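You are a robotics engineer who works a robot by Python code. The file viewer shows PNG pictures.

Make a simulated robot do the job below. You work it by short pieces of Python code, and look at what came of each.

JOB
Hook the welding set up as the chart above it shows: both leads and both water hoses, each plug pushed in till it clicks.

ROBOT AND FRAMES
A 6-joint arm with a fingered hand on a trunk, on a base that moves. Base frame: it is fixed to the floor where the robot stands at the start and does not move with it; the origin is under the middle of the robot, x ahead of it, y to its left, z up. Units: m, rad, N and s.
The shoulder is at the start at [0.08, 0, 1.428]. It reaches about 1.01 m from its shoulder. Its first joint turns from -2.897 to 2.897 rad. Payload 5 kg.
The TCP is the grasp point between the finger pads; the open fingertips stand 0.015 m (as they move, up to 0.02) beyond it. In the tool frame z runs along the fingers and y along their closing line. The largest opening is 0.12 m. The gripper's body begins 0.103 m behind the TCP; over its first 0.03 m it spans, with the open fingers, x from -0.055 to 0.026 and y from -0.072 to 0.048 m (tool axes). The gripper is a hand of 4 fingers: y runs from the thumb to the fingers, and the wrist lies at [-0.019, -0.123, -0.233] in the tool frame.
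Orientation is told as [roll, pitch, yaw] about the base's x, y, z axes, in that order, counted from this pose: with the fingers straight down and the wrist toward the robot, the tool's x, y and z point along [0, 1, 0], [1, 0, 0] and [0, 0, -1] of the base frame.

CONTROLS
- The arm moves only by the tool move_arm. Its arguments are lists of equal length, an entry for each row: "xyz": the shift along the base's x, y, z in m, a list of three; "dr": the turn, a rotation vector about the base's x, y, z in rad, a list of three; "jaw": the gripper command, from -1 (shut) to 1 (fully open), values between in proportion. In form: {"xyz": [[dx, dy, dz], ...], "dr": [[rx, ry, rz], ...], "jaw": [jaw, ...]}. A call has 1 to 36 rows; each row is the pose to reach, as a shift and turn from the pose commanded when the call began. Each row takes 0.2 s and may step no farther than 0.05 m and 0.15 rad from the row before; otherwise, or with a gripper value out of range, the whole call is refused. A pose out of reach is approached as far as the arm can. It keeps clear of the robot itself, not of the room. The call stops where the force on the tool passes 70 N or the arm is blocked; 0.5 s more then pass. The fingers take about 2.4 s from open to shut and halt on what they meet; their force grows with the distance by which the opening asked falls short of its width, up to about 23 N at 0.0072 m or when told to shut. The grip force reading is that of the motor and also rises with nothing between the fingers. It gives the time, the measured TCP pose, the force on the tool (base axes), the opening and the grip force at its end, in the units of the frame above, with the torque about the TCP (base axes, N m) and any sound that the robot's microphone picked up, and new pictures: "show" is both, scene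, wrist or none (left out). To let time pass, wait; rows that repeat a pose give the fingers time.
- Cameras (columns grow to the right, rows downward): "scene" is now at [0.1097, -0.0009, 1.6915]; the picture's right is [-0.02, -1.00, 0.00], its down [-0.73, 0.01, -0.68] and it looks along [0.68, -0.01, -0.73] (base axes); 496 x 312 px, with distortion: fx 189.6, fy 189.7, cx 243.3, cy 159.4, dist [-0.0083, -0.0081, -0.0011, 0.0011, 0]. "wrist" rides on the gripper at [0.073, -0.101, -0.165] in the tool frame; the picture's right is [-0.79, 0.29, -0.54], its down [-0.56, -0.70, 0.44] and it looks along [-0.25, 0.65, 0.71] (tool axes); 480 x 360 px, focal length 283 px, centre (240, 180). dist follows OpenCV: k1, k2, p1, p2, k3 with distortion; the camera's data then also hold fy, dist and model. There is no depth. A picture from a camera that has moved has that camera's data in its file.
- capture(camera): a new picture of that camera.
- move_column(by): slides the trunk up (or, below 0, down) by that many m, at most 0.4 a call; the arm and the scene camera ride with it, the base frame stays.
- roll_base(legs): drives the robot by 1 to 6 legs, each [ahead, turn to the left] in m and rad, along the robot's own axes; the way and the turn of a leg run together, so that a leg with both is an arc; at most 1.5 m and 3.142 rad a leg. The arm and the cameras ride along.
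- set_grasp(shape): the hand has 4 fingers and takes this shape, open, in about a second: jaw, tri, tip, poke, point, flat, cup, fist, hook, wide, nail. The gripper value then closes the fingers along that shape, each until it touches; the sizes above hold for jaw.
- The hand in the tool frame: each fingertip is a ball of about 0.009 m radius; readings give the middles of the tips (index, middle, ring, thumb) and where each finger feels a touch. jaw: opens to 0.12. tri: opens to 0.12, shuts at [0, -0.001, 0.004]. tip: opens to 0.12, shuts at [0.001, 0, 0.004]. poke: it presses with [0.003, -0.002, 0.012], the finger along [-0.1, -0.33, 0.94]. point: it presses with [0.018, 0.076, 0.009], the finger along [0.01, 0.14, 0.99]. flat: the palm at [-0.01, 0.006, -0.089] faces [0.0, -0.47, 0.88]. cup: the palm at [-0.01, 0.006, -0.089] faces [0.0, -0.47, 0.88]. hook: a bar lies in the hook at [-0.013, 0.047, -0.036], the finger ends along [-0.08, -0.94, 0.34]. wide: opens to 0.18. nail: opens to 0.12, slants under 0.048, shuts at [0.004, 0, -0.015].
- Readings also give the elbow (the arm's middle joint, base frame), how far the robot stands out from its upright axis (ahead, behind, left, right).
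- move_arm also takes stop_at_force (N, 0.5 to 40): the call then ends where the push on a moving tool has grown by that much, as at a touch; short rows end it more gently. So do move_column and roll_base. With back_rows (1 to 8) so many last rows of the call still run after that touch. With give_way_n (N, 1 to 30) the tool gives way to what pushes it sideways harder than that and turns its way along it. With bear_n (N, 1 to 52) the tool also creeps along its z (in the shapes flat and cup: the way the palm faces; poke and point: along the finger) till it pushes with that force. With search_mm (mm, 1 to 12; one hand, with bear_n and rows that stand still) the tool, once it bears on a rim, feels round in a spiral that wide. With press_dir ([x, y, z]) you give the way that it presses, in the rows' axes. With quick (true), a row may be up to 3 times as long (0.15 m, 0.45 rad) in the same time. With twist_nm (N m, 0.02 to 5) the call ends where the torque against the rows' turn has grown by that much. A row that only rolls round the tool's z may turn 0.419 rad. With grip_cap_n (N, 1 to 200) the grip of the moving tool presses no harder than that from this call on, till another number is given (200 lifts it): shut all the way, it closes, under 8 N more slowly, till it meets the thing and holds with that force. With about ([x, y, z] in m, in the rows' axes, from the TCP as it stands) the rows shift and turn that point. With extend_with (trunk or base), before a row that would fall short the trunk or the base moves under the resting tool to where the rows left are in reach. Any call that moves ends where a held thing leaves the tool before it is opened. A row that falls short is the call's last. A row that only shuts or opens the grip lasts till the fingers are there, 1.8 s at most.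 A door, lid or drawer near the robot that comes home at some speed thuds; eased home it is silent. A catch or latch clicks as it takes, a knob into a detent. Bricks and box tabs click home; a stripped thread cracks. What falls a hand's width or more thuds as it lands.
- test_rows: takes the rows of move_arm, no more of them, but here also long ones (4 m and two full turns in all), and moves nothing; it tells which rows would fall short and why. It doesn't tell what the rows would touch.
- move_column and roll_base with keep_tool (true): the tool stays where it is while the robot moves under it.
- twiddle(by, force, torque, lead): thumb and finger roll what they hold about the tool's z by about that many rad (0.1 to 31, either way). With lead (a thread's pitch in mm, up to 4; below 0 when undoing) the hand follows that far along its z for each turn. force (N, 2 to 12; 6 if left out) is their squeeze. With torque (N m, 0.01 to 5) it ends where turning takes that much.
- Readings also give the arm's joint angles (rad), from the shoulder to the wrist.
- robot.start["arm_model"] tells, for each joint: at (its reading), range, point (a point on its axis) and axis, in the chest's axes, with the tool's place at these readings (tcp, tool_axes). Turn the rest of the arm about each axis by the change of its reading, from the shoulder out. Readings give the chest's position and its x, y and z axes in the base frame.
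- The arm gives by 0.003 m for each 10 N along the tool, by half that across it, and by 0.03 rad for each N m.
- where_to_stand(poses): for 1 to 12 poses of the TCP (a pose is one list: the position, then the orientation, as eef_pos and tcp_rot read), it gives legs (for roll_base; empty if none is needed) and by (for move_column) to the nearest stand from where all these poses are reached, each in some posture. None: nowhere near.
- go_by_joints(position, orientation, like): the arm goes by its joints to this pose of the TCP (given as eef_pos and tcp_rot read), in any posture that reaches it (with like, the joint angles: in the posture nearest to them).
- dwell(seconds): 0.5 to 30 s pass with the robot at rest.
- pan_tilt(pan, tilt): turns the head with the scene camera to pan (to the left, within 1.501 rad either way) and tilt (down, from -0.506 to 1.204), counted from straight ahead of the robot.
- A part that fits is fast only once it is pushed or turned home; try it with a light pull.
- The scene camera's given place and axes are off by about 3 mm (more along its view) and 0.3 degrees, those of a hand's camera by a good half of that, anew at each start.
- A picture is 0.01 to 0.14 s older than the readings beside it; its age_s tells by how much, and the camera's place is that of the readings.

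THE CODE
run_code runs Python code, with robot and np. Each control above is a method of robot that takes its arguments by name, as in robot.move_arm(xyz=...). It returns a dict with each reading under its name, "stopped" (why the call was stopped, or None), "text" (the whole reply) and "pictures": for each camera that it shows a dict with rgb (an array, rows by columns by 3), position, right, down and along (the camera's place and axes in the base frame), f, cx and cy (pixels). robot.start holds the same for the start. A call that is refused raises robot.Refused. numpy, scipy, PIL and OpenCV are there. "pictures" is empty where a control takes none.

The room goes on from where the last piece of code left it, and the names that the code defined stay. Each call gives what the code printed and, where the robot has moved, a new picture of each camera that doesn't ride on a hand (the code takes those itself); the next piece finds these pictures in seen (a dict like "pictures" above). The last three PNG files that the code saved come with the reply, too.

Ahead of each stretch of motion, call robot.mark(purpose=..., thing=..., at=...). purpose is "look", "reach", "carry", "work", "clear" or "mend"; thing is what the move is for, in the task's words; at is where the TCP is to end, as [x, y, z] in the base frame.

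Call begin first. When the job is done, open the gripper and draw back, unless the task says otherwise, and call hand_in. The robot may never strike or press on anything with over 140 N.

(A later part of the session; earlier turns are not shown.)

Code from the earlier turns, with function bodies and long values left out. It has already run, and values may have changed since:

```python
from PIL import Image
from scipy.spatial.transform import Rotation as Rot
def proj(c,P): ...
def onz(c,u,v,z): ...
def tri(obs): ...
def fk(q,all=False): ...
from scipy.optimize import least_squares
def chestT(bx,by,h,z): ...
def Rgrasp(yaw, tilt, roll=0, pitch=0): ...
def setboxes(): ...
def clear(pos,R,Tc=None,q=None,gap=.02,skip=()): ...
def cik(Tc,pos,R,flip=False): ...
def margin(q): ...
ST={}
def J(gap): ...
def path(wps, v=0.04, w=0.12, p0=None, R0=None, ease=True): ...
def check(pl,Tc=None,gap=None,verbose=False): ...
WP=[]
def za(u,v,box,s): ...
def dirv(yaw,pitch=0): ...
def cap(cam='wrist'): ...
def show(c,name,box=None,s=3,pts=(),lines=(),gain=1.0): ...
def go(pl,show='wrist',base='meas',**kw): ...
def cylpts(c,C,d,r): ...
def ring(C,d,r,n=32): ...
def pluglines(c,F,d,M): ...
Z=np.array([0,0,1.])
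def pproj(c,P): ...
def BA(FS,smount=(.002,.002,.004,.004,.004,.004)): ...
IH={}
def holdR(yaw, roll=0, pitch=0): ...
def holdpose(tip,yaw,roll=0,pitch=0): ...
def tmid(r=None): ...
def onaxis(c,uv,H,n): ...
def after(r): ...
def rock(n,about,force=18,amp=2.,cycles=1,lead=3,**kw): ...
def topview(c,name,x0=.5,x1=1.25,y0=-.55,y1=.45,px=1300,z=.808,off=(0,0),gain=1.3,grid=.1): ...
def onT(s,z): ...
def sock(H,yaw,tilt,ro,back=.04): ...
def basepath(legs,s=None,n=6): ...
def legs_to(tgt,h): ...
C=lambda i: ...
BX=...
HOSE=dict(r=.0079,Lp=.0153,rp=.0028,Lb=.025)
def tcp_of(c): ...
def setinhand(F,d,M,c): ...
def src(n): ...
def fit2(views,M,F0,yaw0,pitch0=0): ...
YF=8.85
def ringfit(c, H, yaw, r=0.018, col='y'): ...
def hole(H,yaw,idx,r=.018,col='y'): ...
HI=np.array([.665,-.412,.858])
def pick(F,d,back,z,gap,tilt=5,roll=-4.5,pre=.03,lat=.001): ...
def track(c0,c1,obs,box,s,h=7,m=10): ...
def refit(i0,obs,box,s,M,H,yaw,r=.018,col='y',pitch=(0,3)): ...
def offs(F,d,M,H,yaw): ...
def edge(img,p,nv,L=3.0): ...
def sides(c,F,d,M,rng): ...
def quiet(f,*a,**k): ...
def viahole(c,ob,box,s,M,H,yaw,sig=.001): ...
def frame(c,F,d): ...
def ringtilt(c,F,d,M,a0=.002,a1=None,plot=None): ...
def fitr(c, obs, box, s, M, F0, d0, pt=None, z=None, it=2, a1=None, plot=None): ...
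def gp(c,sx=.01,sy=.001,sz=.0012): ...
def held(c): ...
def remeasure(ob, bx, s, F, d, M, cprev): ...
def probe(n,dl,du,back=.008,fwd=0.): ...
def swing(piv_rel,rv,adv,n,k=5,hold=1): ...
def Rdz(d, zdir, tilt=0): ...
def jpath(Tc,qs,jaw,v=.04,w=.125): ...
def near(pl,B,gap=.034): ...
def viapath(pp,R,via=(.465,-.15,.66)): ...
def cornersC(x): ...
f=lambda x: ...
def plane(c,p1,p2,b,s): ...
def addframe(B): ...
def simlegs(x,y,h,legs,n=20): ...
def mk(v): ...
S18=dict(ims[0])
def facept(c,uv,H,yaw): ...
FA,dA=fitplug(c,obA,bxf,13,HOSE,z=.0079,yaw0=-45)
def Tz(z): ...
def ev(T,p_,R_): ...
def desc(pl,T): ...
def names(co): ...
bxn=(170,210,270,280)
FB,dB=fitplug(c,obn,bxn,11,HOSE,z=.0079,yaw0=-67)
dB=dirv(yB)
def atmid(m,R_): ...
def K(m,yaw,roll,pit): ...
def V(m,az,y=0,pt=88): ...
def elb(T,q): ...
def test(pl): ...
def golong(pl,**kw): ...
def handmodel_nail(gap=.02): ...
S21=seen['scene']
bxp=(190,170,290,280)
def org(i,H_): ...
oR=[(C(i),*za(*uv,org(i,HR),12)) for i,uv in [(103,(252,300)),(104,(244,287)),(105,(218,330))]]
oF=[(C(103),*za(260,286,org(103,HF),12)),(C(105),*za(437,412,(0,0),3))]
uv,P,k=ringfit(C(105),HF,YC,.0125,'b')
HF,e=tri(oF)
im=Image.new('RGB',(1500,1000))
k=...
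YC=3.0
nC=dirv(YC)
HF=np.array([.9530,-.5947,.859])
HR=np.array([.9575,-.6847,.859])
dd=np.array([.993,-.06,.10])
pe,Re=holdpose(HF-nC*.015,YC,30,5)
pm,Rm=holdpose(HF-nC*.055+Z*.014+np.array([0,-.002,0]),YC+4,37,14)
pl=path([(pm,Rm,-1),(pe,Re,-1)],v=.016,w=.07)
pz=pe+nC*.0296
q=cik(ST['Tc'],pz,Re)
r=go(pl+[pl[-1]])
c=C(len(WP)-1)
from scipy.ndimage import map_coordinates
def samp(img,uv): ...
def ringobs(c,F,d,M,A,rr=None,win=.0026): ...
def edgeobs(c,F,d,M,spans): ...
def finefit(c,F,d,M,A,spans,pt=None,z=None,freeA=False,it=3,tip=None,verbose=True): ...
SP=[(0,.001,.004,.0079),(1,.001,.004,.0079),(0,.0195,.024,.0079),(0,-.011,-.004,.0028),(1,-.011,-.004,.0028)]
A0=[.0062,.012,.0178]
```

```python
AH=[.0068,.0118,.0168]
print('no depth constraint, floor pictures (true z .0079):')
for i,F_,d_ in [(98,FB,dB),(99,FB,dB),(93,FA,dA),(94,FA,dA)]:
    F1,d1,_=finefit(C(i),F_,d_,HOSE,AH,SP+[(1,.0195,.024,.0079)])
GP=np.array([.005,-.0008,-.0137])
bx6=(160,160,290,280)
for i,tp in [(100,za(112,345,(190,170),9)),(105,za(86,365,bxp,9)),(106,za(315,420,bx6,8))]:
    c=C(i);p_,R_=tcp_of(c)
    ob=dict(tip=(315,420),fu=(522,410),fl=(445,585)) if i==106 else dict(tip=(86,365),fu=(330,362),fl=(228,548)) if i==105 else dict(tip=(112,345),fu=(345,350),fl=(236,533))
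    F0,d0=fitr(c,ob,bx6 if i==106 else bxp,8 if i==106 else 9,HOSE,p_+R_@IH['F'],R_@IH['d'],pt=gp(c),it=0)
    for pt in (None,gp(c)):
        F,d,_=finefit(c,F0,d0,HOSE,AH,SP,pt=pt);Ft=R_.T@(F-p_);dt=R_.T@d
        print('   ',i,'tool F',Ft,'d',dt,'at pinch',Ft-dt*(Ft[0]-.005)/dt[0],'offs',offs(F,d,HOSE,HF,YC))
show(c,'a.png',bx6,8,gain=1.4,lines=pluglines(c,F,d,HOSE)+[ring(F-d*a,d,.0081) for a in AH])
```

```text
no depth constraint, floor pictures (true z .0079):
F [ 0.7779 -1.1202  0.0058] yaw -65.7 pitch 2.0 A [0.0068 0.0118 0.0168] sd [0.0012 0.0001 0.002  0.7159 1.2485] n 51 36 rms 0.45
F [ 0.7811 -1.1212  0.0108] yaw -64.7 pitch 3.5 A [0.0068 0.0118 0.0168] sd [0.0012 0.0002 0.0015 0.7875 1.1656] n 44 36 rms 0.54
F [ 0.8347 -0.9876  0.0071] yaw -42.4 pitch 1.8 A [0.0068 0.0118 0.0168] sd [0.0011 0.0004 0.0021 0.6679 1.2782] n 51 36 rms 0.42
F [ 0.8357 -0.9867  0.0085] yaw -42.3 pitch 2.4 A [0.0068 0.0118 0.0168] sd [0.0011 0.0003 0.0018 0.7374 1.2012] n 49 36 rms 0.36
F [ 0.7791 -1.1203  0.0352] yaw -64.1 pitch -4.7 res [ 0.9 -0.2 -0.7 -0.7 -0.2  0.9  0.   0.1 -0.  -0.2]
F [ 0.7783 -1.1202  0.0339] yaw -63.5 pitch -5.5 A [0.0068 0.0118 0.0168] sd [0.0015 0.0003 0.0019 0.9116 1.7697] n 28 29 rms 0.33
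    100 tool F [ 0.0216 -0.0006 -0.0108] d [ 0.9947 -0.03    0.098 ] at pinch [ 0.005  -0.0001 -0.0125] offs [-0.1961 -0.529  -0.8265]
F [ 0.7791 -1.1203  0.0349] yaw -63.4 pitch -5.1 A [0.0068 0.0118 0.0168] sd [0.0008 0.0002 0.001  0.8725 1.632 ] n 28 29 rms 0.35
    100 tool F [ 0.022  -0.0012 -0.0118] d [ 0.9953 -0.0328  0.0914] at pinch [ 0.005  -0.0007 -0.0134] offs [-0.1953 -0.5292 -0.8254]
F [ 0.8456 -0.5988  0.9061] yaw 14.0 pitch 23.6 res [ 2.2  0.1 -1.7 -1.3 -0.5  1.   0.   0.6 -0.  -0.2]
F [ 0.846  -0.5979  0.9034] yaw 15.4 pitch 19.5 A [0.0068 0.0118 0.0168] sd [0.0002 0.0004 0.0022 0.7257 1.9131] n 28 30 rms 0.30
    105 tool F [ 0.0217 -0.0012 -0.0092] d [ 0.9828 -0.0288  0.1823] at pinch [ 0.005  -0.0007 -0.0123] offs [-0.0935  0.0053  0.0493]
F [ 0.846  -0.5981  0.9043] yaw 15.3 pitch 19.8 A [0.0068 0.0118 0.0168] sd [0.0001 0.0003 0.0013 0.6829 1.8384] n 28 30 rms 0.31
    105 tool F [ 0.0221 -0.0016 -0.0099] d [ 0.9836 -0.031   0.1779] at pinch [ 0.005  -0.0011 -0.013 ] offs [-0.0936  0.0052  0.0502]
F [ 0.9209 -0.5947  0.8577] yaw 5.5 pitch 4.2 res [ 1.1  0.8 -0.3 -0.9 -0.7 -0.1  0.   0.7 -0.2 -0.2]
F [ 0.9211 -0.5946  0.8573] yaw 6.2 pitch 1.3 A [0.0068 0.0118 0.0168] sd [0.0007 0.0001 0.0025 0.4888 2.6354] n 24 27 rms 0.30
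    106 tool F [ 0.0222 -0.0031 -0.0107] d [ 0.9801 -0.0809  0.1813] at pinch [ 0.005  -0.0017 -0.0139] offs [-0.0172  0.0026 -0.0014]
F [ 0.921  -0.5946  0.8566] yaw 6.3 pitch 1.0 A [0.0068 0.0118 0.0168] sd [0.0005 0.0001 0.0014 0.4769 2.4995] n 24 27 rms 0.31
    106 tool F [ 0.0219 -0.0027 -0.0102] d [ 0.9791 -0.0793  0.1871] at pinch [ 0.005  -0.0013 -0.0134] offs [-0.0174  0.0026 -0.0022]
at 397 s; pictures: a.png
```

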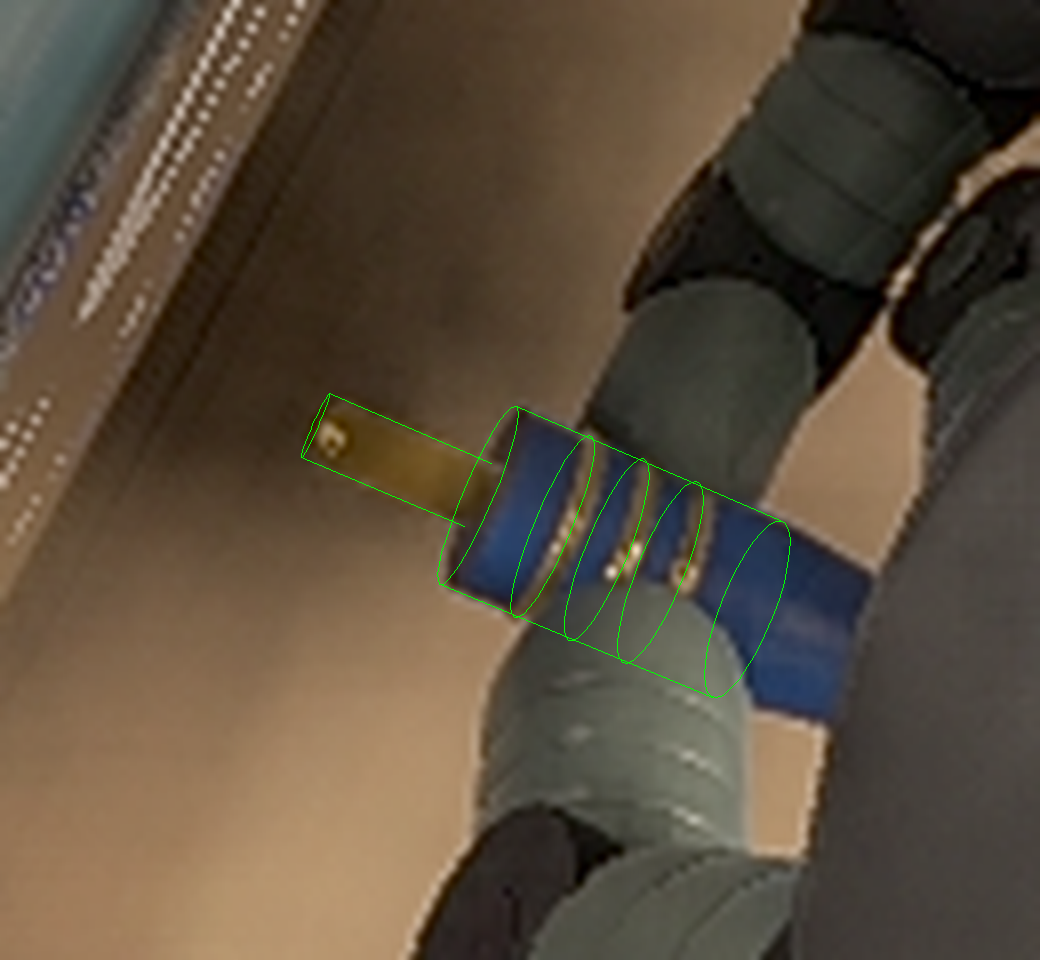

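```python
tip=F+d*HOSE['Lp']+Z*.0012
p_,R_=tcp_of(c);Q=Rot.from_euler('z',-3.,degrees=True).as_matrix()
def tipto(P): return P+Q@(p_-tip)+(ST['p']-p_),Q@ST['R']
pl=[tipto(HF-nC*g)+(-1,) for g in (.012,.006,.003,0,-.003,-.006,-.006,-.006)]
robot.mark(purpose='work',thing='blue hose plug into the FLOW socket',at=[float(x) for x in pl[-1][0]+nC*.009])
pa=ST['p'].copy();r=go(pl,stop_at_force=6);print(r.get('touch'),'moved',(ST['p']-pa)@nC)
c=C(len(WP)-1);show(c,'a.png',bx6,8,gain=1.5,pts=[HF])
```

```text
{'stopped': None, 'time': 398.6, 'eef_pos': [0.9247, -0.5914, 0.8446], 'force': [-4.2, -2.0, 0.0], 'mean force': [-4.47, -1.92, -0.07], 'torque': [0.01, -0.1, -0.03], 'finger_gap': 0.0062, 'grasp_force': 23.2, 'touch': [[0.0038, 0.0051, -0.0115], None, None, [0.004, -0.0086, -0.0166]], "joints allow a turn about the tool's z of": [0.698, -5.061]}
tips [0.0065, 0.0108, -0.0145] [0.0042, -0.0139, -0.0174] q [-0.44, 0.644, 0.0, 1.176, -0.185, -1.808, 2.391]
err [-0.0012 -0.0006 -0.0019] [-0.0023 -0.099   0.1921]
WP 107
[[0.0038, 0.0051, -0.0115], None, None, [0.004, -0.0086, -0.0166]] moved 0.02246393093635358
at 399 s; pictures: scene, w.png, a.png
```

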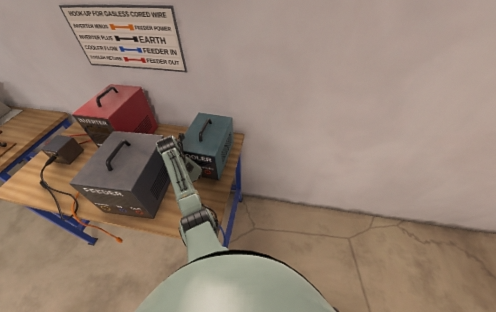

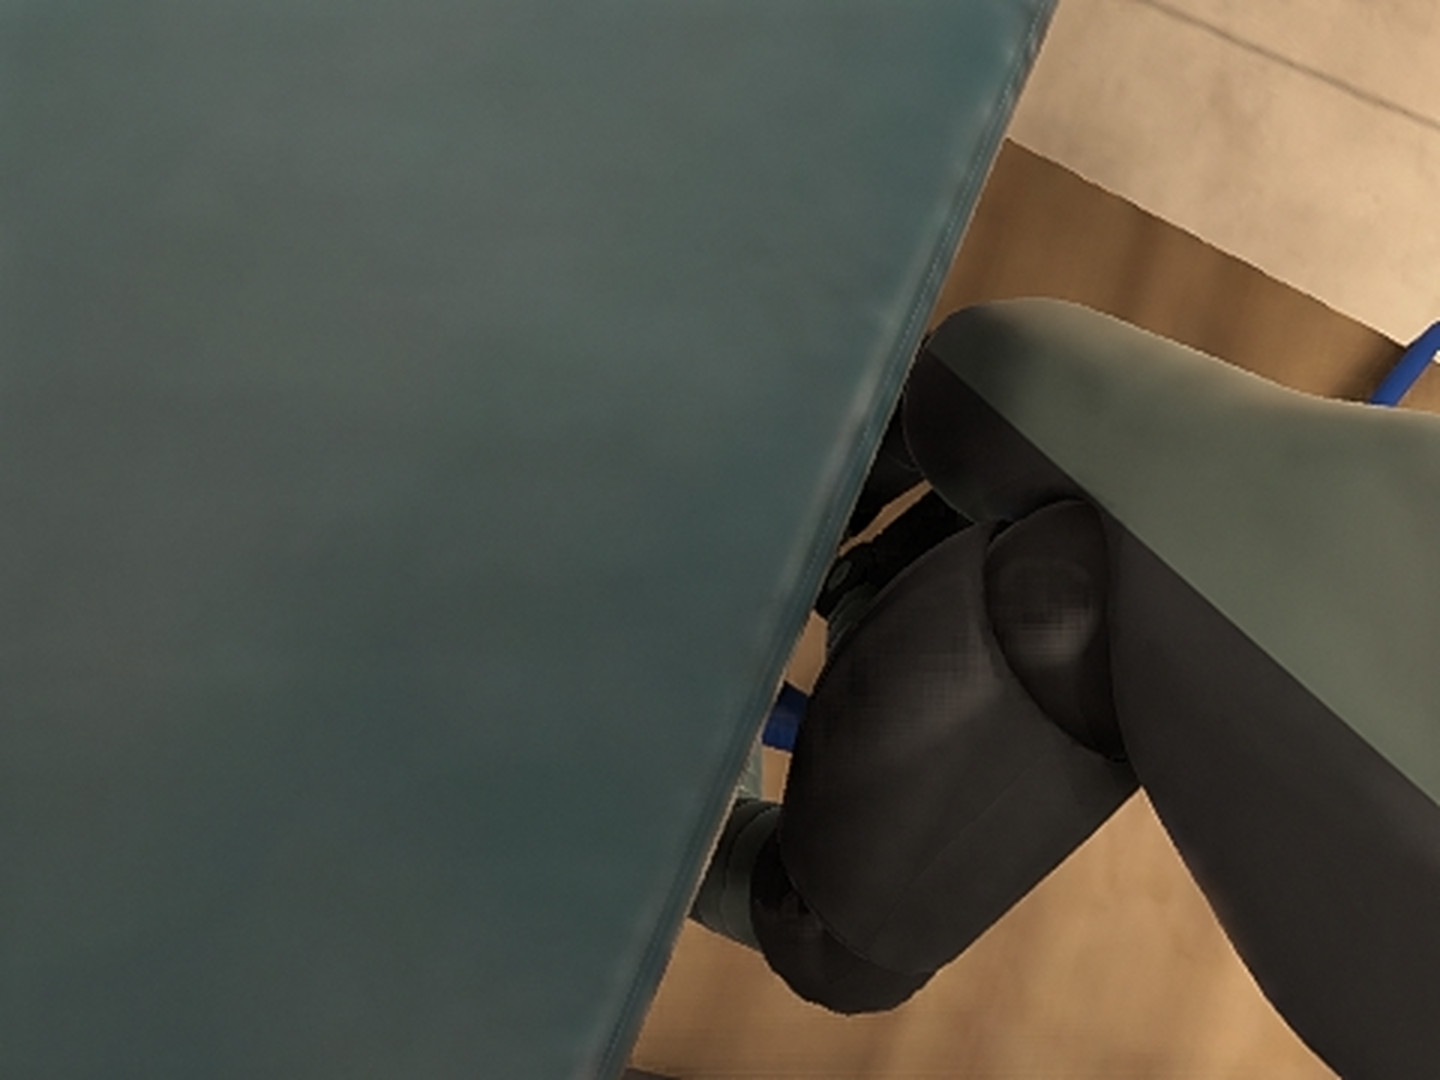

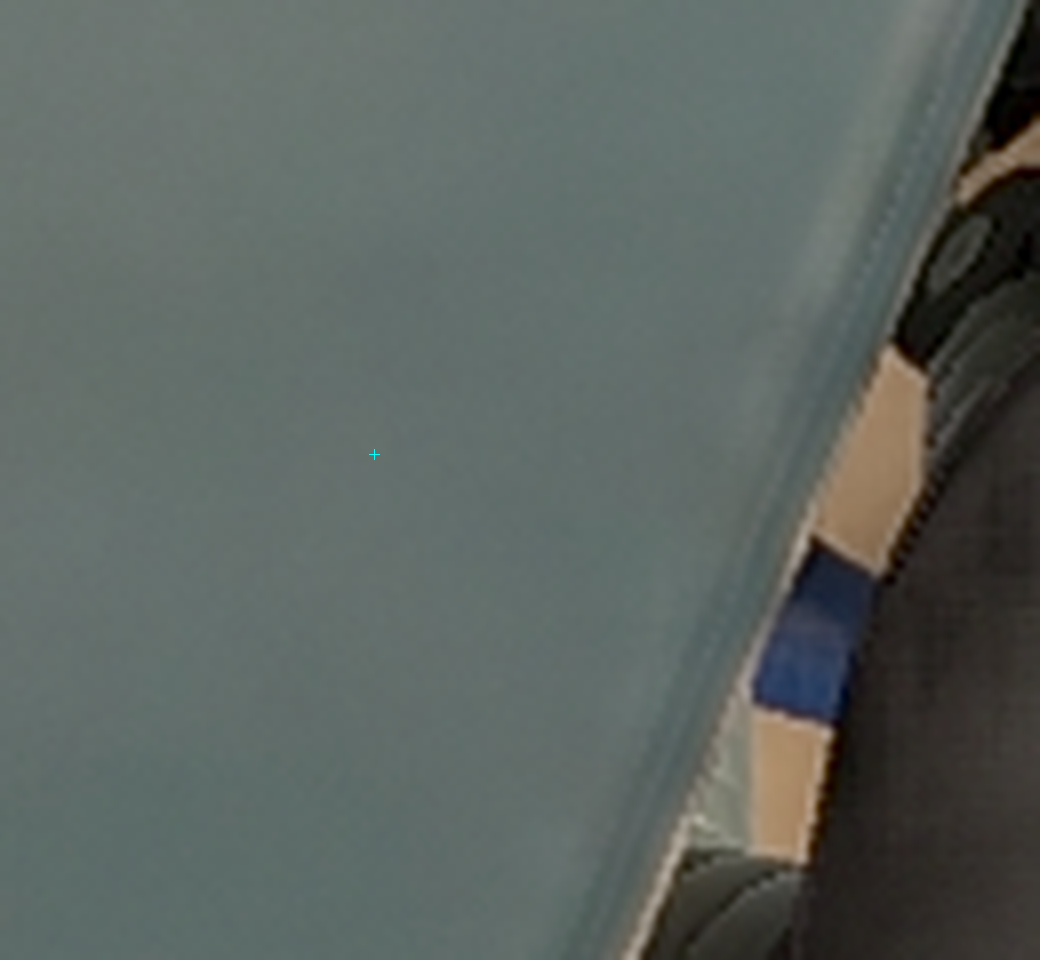

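```python
p0=ST['cp'].copy();R0=ST['cR'];pa=ST['p'].copy()
pl=[(p0+nC*a,R0,-1) for a in (.0017,.0034,.005,.005,.005)]
r=go(pl,base='cmd',stop_at_force=7);print(r.get('touch'),'moved',(ST['p']-pa)@nC,r.get('heard'))
c=C(len(WP)-1);show(c,'a.png',(230,180,330,280),8,gain=1.5)
```

```text
{'stopped': None, 'time': 399.8, 'eef_pos': [0.9296, -0.5901, 0.8458], 'force': [-7.8, -2.1, 1.0], 'mean force': [-7.18, -1.81, 0.2], 'torque': [0.03, -0.11, -0.04], 'finger_gap': 0.0062, 'grasp_force': 23.4, 'touch': [[0.0042, 0.0062, -0.0118], None, None, [0.0039, -0.0084, -0.016]], "joints allow a turn about the tool's z of": [0.698, -5.061]}
tips [0.0065, 0.0108, -0.0145] [0.0031, -0.014, -0.0167] q [-0.435, 0.654, 0.0, 1.159, -0.185, -1.801, 2.388]
err [-0.0013  0.0005 -0.0007] [-0.0045 -0.1979  0.1916]
WP 108
[[0.0042, 0.0062, -0.0118], None, None, [0.0039, -0.0084, -0.016]] moved 0.004961321463413259 None
at 400 s; pictures: scene, w.png, a.png
```

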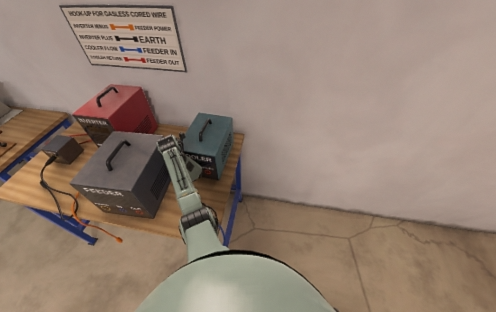

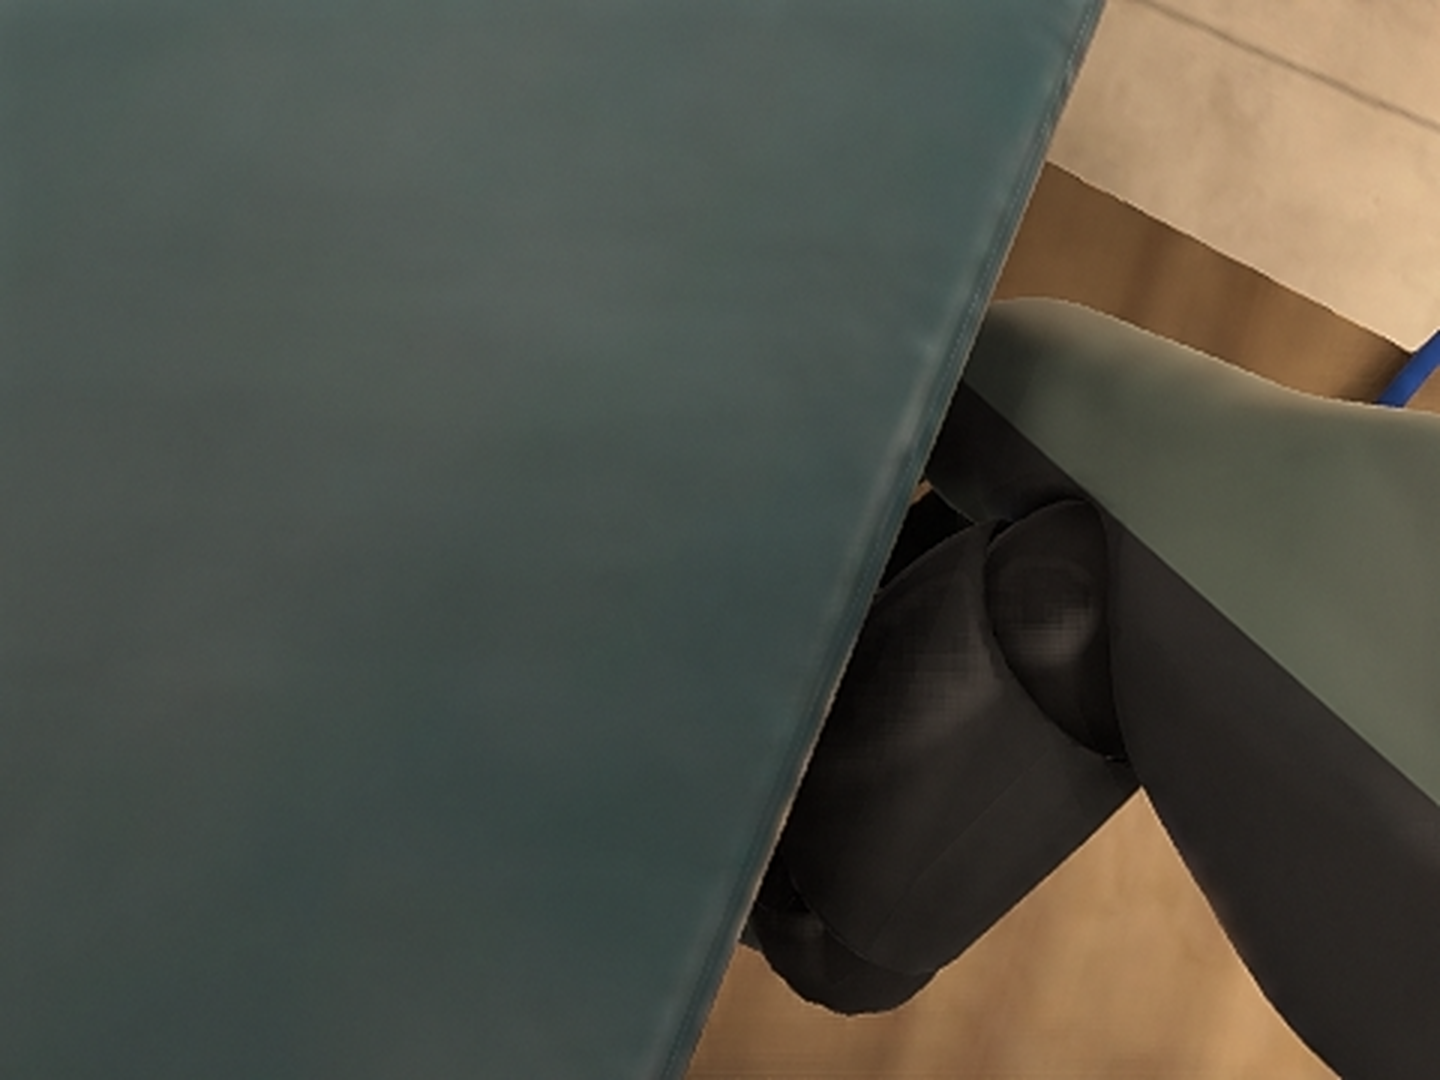

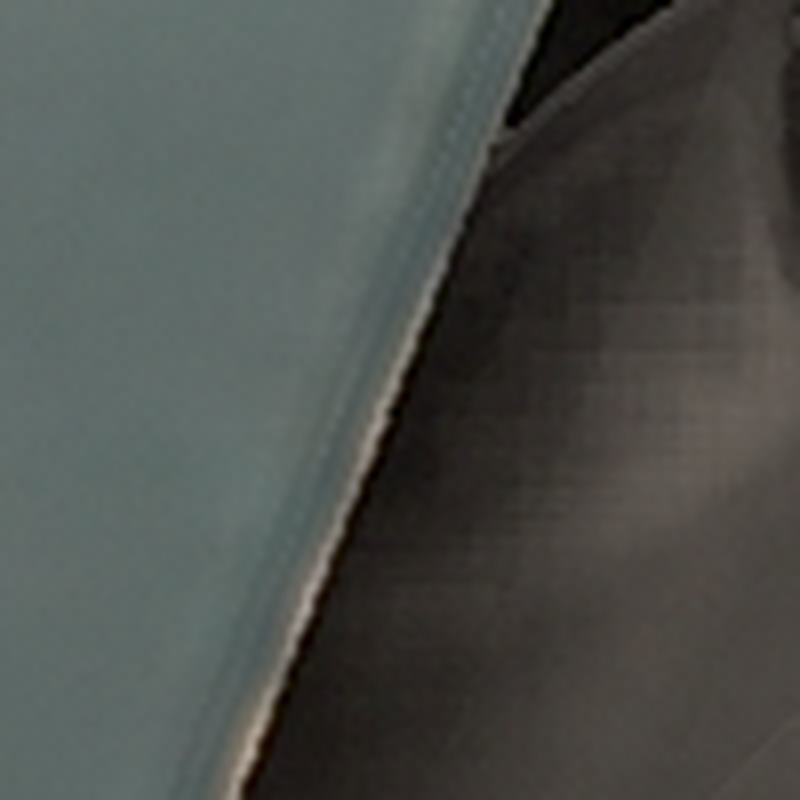

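```python
p0=ST['cp'].copy();R0=ST['cR'];pa=ST['p'].copy()
pl=[(p0+nC*a,R0,-1) for a in (.002,.004,.006,.008,.010,.010,.010)]
r=go(pl,base='cmd',stop_at_force=20,show='none');print(r.get('touch'),'moved',(ST['p']-pa)@nC,r.get('heard'))
```

```text
{'stopped': None, 'time': 401.4, 'eef_pos': [0.9371, -0.5903, 0.8476], 'force': [-9.7, -1.1, 0.9], 'mean force': [-12.74, -2.55, 1.8], 'torque': [-0.02, -0.11, -0.12], 'finger_gap': 0.0063, 'grasp_force': 22.8, 'touch': [[0.0038, 0.0077, -0.0138], None, None, [0.003, -0.0067, -0.0165]], "joints allow a turn about the tool's z of": [0.698, -5.061], 'heard': 'snap'}
tips [0.0046, 0.0115, -0.0153] [0.0022, -0.0141, -0.0169] q [-0.424, 0.672, 0.0, 1.129, -0.182, -1.784, 2.386]
err [-0.0038 -0.0002  0.0011] [ 0.3389 -0.2059  0.0192]
[[0.0038, 0.0077, -0.0138], None, None, [0.003, -0.0067, -0.0165]] moved 0.007479254319410772 snap
at 401 s; pictures: scene
```

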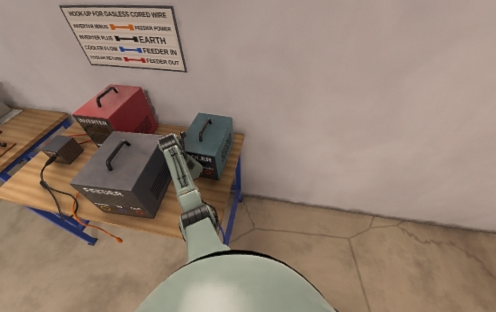

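```python
p0=ST['cp'].copy();R0=ST['cR'];pa=ST['p'].copy()
pl=[(p0-nC*a,R0,-1) for a in (.003,.006,.009,.011,.011,.011)]
r=go(pl,base='cmd',show='none');print(r.get('touch'),'moved',(ST['p']-pa)@nC,r.get('heard'))
```

```text
{'stopped': None, 'time': 402.7, 'eef_pos': [0.9344, -0.5908, 0.8464], 'force': [10.9, -0.2, 0.3], 'mean force': [10.06, 0.33, 0.72], 'torque': [-0.07, 0.12, 0.07], 'finger_gap': 0.0056, 'grasp_force': 22.9, 'touch': [[0.0052, 0.0065, -0.0131], None, None, [0.0038, -0.0078, -0.0161]], "joints allow a turn about the tool's z of": [0.698, -5.061]}
tips [0.0056, 0.0105, -0.0144] [0.0031, -0.014, -0.0177] q [-0.428, 0.66, 0.0, 1.155, -0.18, -1.794, 2.386]
err [ 0.0045 -0.0002 -0.0001] [ 0.512  -0.1604  0.1052]
[[0.0052, 0.0065, -0.0131], None, None, [0.0038, -0.0078, -0.0161]] moved -0.002722467721958854 None
at 403 s; pictures: scene
```

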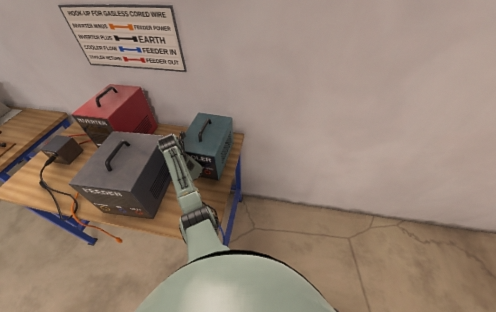

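```python
p0=ST['cp'].copy()+nC*.005;R0=ST['cR'];up=-R0[:,2]
pe=p0+up*.09-nC*.10+np.array([0,-.03,0])
robot.mark(purpose='clear',thing='blue hose plug in FLOW',at=[float(x) for x in pe])
Re=Rot.from_rotvec(np.array([0,-.25,0])).as_matrix()@R0
pl=[(p0,R0,-1),(p0,R0,J(.036))]+path([(p0+up*.03-nC*.008,R0,J(.036)),(pe,Re,J(.036))],p0=p0,R0=R0,v=.03);pl=pl[:2]+[(a,b,J(.036)) for a,b,_ in pl[2:]];check(pl)
r=go(pl,base='cmd')
c=C(len(WP)-1);show(c,'a.png',None,2.5,gain=1.2,lines=pluglines(c,HF,nC,HOSE))
```

```text
rows 9 joint margin -0.05 at 8 clear (0.001, 'thumb', 'cool') at 0 max dq 0.17 end q [-0.57  0.28  0.    1.96 -0.42 -2.06  2.35]
{'stopped': None, 'time': 405.6, 'eef_pos': [0.8664, -0.6446, 0.9096], 'force': [0.3, 0.8, -0.5], 'torque': [0.02, -0.02, 0.0], 'finger_gap': 0.0363, 'grasp_force': 0.0, 'out of reach, approached as far as the arm can': 'row 7 (row 7: joint 5 at its end (1 is at the shoulder); short by 0.012 m and 0.017 rad)', "joints allow a turn about the tool's z of": [0.0, -4.538]}
tips [0.0033, 0.0272, -0.0148] [0.0039, -0.0287, -0.0162] q [-0.494, 0.41, 0.0, 1.74, -0.328, -2.009, 2.342]
err [ 0.0471  0.0254 -0.0136] [0.3935 4.6433 0.2292]
WP 109
at 406 s; pictures: scene, w.png, a.png
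```

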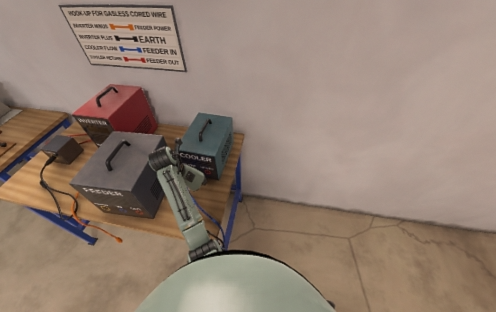

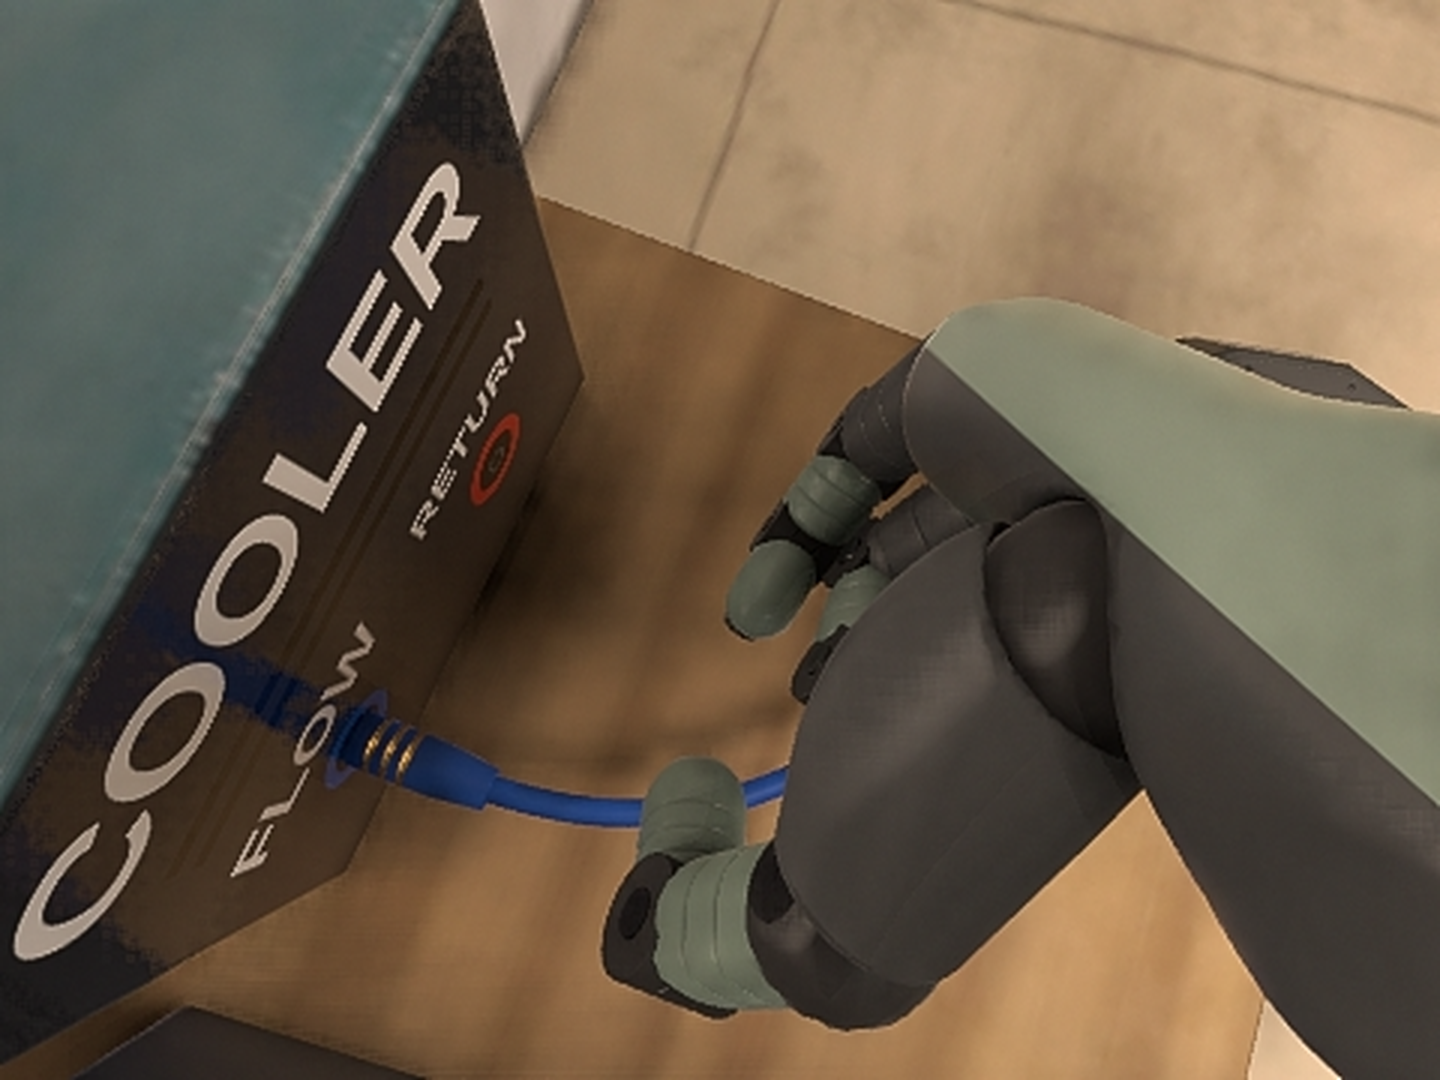

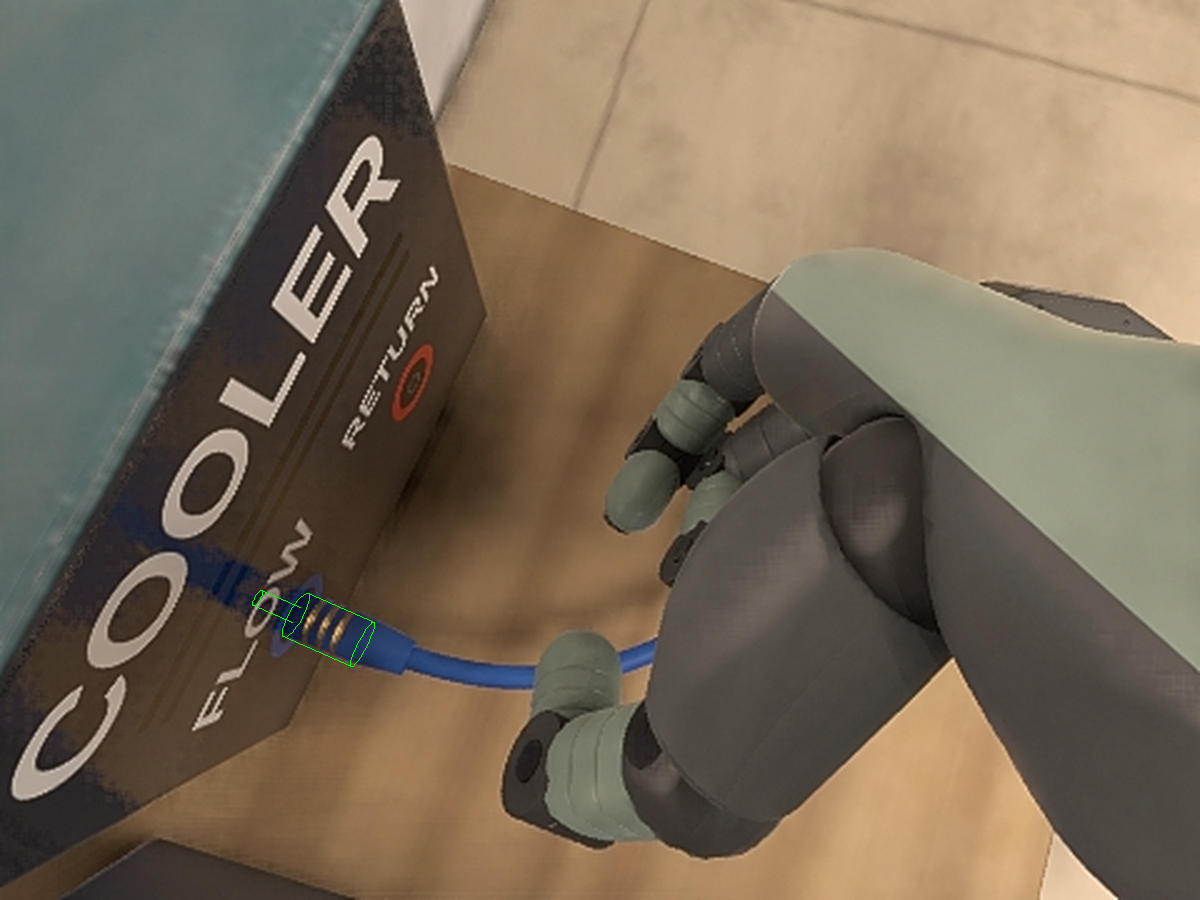

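```python
print('edge crossing',onz(C(106),*za(1400,365,(0,0),3),.805),onz(C(108),*za(1420,360,(0,0),3),.805))
print('RETURN check',ringfit(c,HR,YC,.0125,'r')[1:],HR)
def N(m,d,zdir,tilt=28): R_=Rdz(d,zdir,tilt);return atmid(m,R_),R_
def G(m,yaw,roll,pit,tilt=28): R_=Rgrasp(yaw,tilt,roll,pit);return atmid(m,R_),R_
nF=dirv(YF)
def evq(T,p_,R_):
    q=cik(T,p_,R_)
    if q is None: return -9
    e=fk(q,True)[1][3]
    return min(margin(q),e[0]*8+.1 if T[2,3]+e[2]>.5 else (T[2,3]+e[2]-.36)*8)
poses=[N((.76,-.88,.42),-Z,dirv(25)),N((.62,-.92,.47),(-.3,-.1,-.95),dirv(15)),N((.53,-.75,.47),(-.2,.2,-.96),dirv(0)),N((.52,-.5,.52),dirv(95,-55),dirv(0)),G((.50,-.36,.72),85,-50,-10),G((.53,-.37,.83),45,-15,8),G(HI-nF*.05,YF,0,3),G(HI-nF*.016,YF,0,0)]
out=[]
for bx_ in np.arange(-.2,.16,.05):
  for by_ in np.arange(-1.15,-.55,.05):
    for h in (0,18,36):
        lo=max((min(evq(chestT(bx_,by_,np.radians(h),cz),*p) for p in poses[:4]),cz) for cz in (.9,.97,1.04,1.11))
        if lo[0]<.1: continue
        hi=max((min(evq(chestT(bx_,by_,np.radians(h),cz),*p) for p in poses[4:]),cz) for cz in (1.15,1.22,1.29,1.36))
        out.append((round(min(lo[0],hi[0]),2),round(bx_,2),round(by_,2),h,np.round(lo,2),np.round(hi,2)))
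out.sort(key=lambda x:-x[0])
for x in out[:30]: print(*x)
```

```text
edge crossing [ 0.7322 -0.8171  0.805 ] [ 0.7393 -0.8153  0.805 ]
RETURN check (array([ 0.9575, -0.6851,  0.8575]), np.float64(0.9970729643267955)) [ 0.9575 -0.6847  0.859 ]
0.18 0.05 -0.9 0 [0.19 0.9 ] [0.18 1.29]
0.16 -0.0 -0.9 0 [0.23 0.9 ] [0.16 1.22]
0.16 -0.0 -0.85 0 [0.16 0.9 ] [0.21 1.29]
0.15 0.05 -0.9 36 [0.15 0.9 ] [0.29 1.36]
0.14 0.05 -0.9 18 [0.16 0.9 ] [0.14 1.29]
0.13 -0.0 -0.9 18 [0.19 0.9 ] [0.13 1.22]
0.13 -0.0 -0.9 36 [0.13 0.9 ] [0.25 1.29]
0.13 0.05 -0.85 0 [0.13 0.9 ] [0.25 1.36]
0.11 -0.0 -0.85 18 [0.11 0.9 ] [0.34 1.36]
0.1 0.05 -0.95 18 [0.23 0.9 ] [0.1  1.22]
0.1 0.05 -0.85 18 [0.1 0.9] [0.23 1.36]
0.09 -0.0 -0.95 36 [0.2 0.9] [0.09 1.15]
0.08 0.05 -0.95 36 [0.21 0.9 ] [0.08 1.22]
0.03 0.05 -0.95 0 [0.26 0.9 ] [0.03 1.15]
-9 -0.05 -1.15 0 [0.32 0.9 ] [-9.    1.36]
-9 -0.05 -1.15 18 [0.29 0.9 ] [-9.    1.36]
-9 -0.05 -1.15 36 [0.24 0.9 ] [-9.    1.36]
-9 -0.05 -1.1 0 [0.3 0.9] [-9.    1.36]
-9 -0.05 -1.1 18 [0.27 0.9 ] [-9.    1.36]
-9 -0.05 -1.1 36 [0.21 0.9 ] [-9.    1.36]
-9 -0.05 -1.05 0 [0.27 0.9 ] [-9.    1.36]
-9 -0.05 -1.05 18 [0.23 0.9 ] [-9.    1.36]
-9 -0.05 -1.05 36 [0.16 0.9 ] [-9.    1.36]
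-9 -0.05 -1.0 0 [0.22 0.9 ] [-9.    1.36]
-9 -0.05 -1.0 18 [0.18 0.9 ] [-9.    1.36]
-9 -0.05 -1.0 36 [0.1 0.9] [-9.    1.36]
-9 -0.05 -0.95 0 [0.16 0.9 ] [-9.    1.36]
-9 -0.05 -0.95 18 [0.11 0.9 ] [-9.    1.36]
-9 -0.0 -1.15 0 [0.46 0.9 ] [-9.    1.36]
-9 -0.0 -1.15 18 [0.44 0.9 ] [-9.    1.36]
at 406 s; pictures: none, as the robot has not moved
```

```python
for st,cz in [((0.0,-.9,10),.95),((-.05,-.9,10),.95),((0.0,-.9,10),1.1)]:
    print(st,cz)
    for i,(p_,R_) in enumerate(poses):
        T_=chestT(st[0],st[1],np.radians(st[2]),cz if i<4 else 1.27);q=cik(T_,p_,R_)
        print('  ',i,None if q is None else (q.round(2),round(margin(q),2),(fk(q,True)[1][3]).round(2),clear(p_,R_,T_,q)[0]))
```

```text
(0.0, -0.9, 10) 0.95
   0 (array([ 0.48,  0.63,  0.  ,  0.76,  1.21, -1.39, -2.96]), 0.04, array([ 0.32, -0.13, -0.31]), (0.029, 'curl', 'leg'))
   1 (array([ 0.57,  0.27,  0.  ,  1.64,  0.94, -1.7 , -2.26]), 0.31, array([ 0.2 , -0.08, -0.38]), (0.085, 'curl', 'leg'))
   2 (array([ 0.23, -0.19,  0.  ,  2.04,  0.95, -1.1 , -1.96]), 0.53, array([ 0.04,  0.01, -0.41]), (0.146, 'thumb', 'leg'))
   3 (array([-0.49, -0.1 ,  0.  ,  1.84,  0.77, -0.21, -1.54]), 0.73, array([ 0.08, -0.  , -0.41]), (0.204, 'palm', 'table'))
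   4 (array([-0.97,  0.29,  0.  ,  1.02, -1.73, -0.87,  2.02]), 0.98, array([ 0.17,  0.13, -0.38]), (0.093, 'curl', 'table'))
   5 (array([-0.98,  0.53,  0.  ,  1.2 , -1.06, -1.51,  2.06]), 0.5, array([ 0.21,  0.2 , -0.33]), (0.08, 'knuck', 'table'))
   6 (array([-0.8 ,  0.91,  0.  ,  0.72, -0.81, -1.77,  2.46]), 0.24, array([ 0.32,  0.25, -0.22]), (0.041, 'index', 'feed'))
   7 None
(-0.05, -0.9, 10) 0.95
   0 None
   1 (array([ 0.53,  0.39,  0.  ,  1.47,  0.93, -1.63, -2.29]), 0.37, array([ 0.24, -0.1 , -0.36]), (0.085, 'curl', 'leg'))
   2 (array([ 0.22, -0.07,  0.  ,  1.92,  0.94, -1.1 , -1.95]), 0.65, array([ 0.09, -0.  , -0.41]), (0.146, 'thumb', 'leg'))
   3 (array([-0.41, -0.  ,  0.  ,  1.73,  1.  , -0.27, -1.77]), 0.83, array([ 0.11,  0.01, -0.41]), (0.204, 'palm', 'table'))
   4 (array([-0.88,  0.36,  0.  ,  0.9 , -1.8 , -0.79,  2.09]), 0.87, array([ 0.19,  0.14, -0.37]), (0.093, 'curl', 'table'))
   5 (array([-0.91,  0.6 ,  0.  ,  1.08, -1.05, -1.42,  2.07]), 0.59, array([ 0.24,  0.21, -0.31]), (0.08, 'knuck', 'table'))
   6 None
   7 None
(0.0, -0.9, 10) 1.1
   0 None
   1 (array([ 0.57,  0.27,  0.  ,  1.21,  0.95, -1.44, -2.62]), 0.39, array([ 0.2 , -0.08, -0.38]), (0.085, 'curl', 'leg'))
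   2 (array([ 0.23, -0.17,  0.  ,  1.58,  1.21, -0.89, -2.42]), 0.58, array([ 0.05,  0.01, -0.41]), (0.146, 'thumb', 'leg'))
   3 (array([-0.49, -0.04,  0.  ,  1.32,  2.67, -0.33,  2.81]), 0.19, array([ 0.1 ,  0.01, -0.41]), (0.204, 'palm', 'table'))
   4 (array([-0.97,  0.29,  0.  ,  1.02, -1.73, -0.87,  2.02]), 0.98, array([ 0.17,  0.13, -0.38]), (0.093, 'curl', 'table'))
   5 (array([-0.98,  0.53,  0.  ,  1.2 , -1.06, -1.51,  2.06]), 0.5, array([ 0.21,  0.2 , -0.33]), (0.08, 'knuck', 'table'))
   6 (array([-0.8 ,  0.91,  0.  ,  0.72, -0.81, -1.77,  2.46]), 0.24, array([ 0.32,  0.25, -0.22]), (0.041, 'index', 'feed'))
   7 None
at 406 s; pictures: none, as the robot has not moved
```

```python
x0=ST['r']['robot x, y, heading'];legs=[[-.13,-.95],[-.24,0]];tr=simlegs(*x0,legs);qn=np.array(ST['r']['joint angles']);cz=ST['Tc'][2,3]
cl=[clear((chestT(*t,cz)@fk(qn))[:3,3],(chestT(*t,cz)@fk(qn))[:3,:3],chestT(*t,cz),qn,gap=.036)[0] for t in tr[::2]];print(tr[-1],min(cl),(chestT(*tr[-1],cz)@fk(qn))[:3,3])
print('leg dist',np.linalg.norm(tr[:,:2]-[.687,-.81],axis=1).min())
if min(cl)[0]>.025:
    robot.mark(purpose='reach',thing='other blue hose plug, hanging',at=[.76,-.87,.42])
    r=robot.roll_base(legs=legs);after(r);print(r['robot x, y, heading'])
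    S22=r['pictures']['scene'];show(S22,'a.png',None,3)
```

```text
[ 0.0262 -0.8775 -0.631 ] (0.041, 'thumb', 'cool') [ 0.6545 -1.0692  0.9085]
leg dist 0.41247522349833327

{'stopped': None, 'time': 410.7, 'eef_pos': [0.6527, -1.0707, 0.9099], 'force': [-0.3, -0.5, 0.4], 'torque': [0.01, -0.01, -0.04], 'finger_gap': 0.0363, 'grasp_force': 0.0}
tips [0.0033, 0.0272, -0.0148] [0.0039, -0.0287, -0.0162] q [-0.494, 0.41, 0.0, 1.74, -0.326, -2.011, 2.342]
[0.0244, -0.8778, -0.63]
at 411 s; pictures: scene, a.png
```

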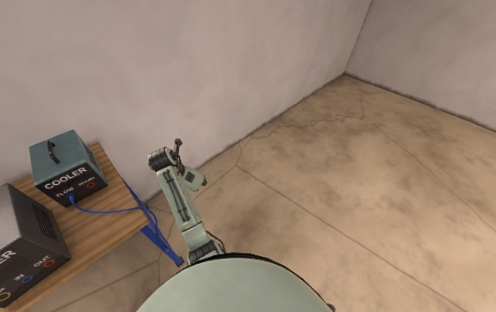

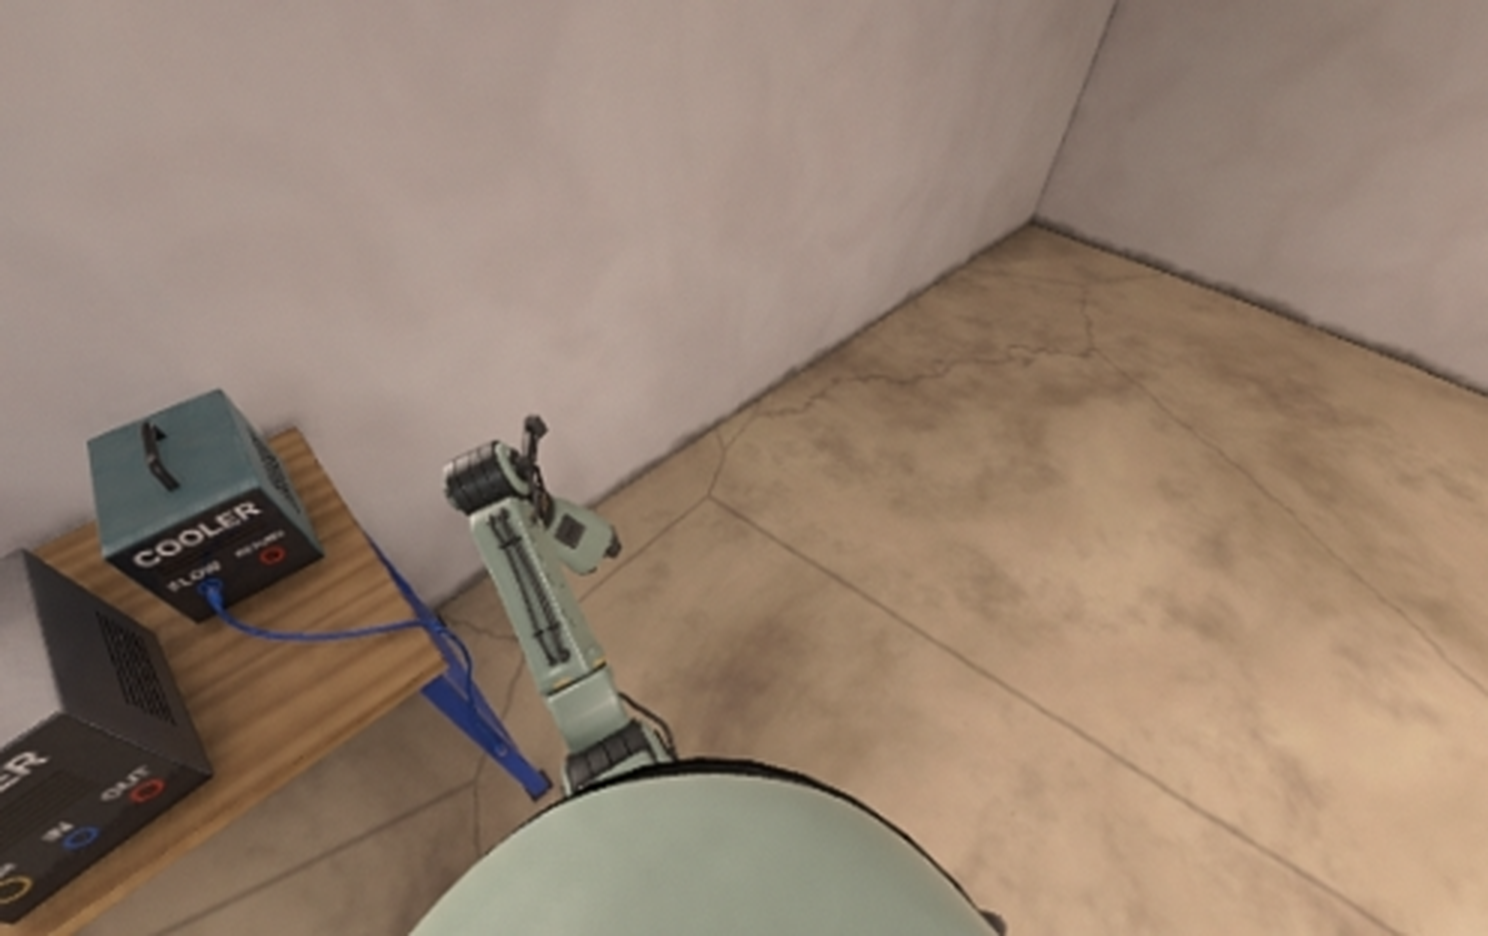

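```python
def avgscene(n=4):
    ims=[cap('scene') for _ in range(n)];S=dict(ims[0]);S['rgb']=np.mean([i['rgb'] for i in ims],0).astype(np.uint8);return S
S22=avgscene();show(S22,'a.png',(125,190,205,275),11,gain=1.3)
r=robot.move_column(by=-.38);after(r);print(r['chest position'])
S23=avgscene();show(S23,'b.png',None,3,gain=1.1)
```

```text
{'stopped': None, 'time': 415.9, 'eef_pos': [0.6534, -1.0716, 0.5297], 'force': [-0.9, -0.3, 0.0], 'torque': [-0.01, 0.0, 0.03], 'finger_gap': 0.0363, 'grasp_force': 0.1}
tips [0.0033, 0.0272, -0.0148] [0.0039, -0.0287, -0.0162] q [-0.496, 0.412, 0.0, 1.742, -0.328, -2.012, 2.342]
[0.0263, -0.8816, 0.9781]
at 416 s; pictures: scene, a.png, b.png
```

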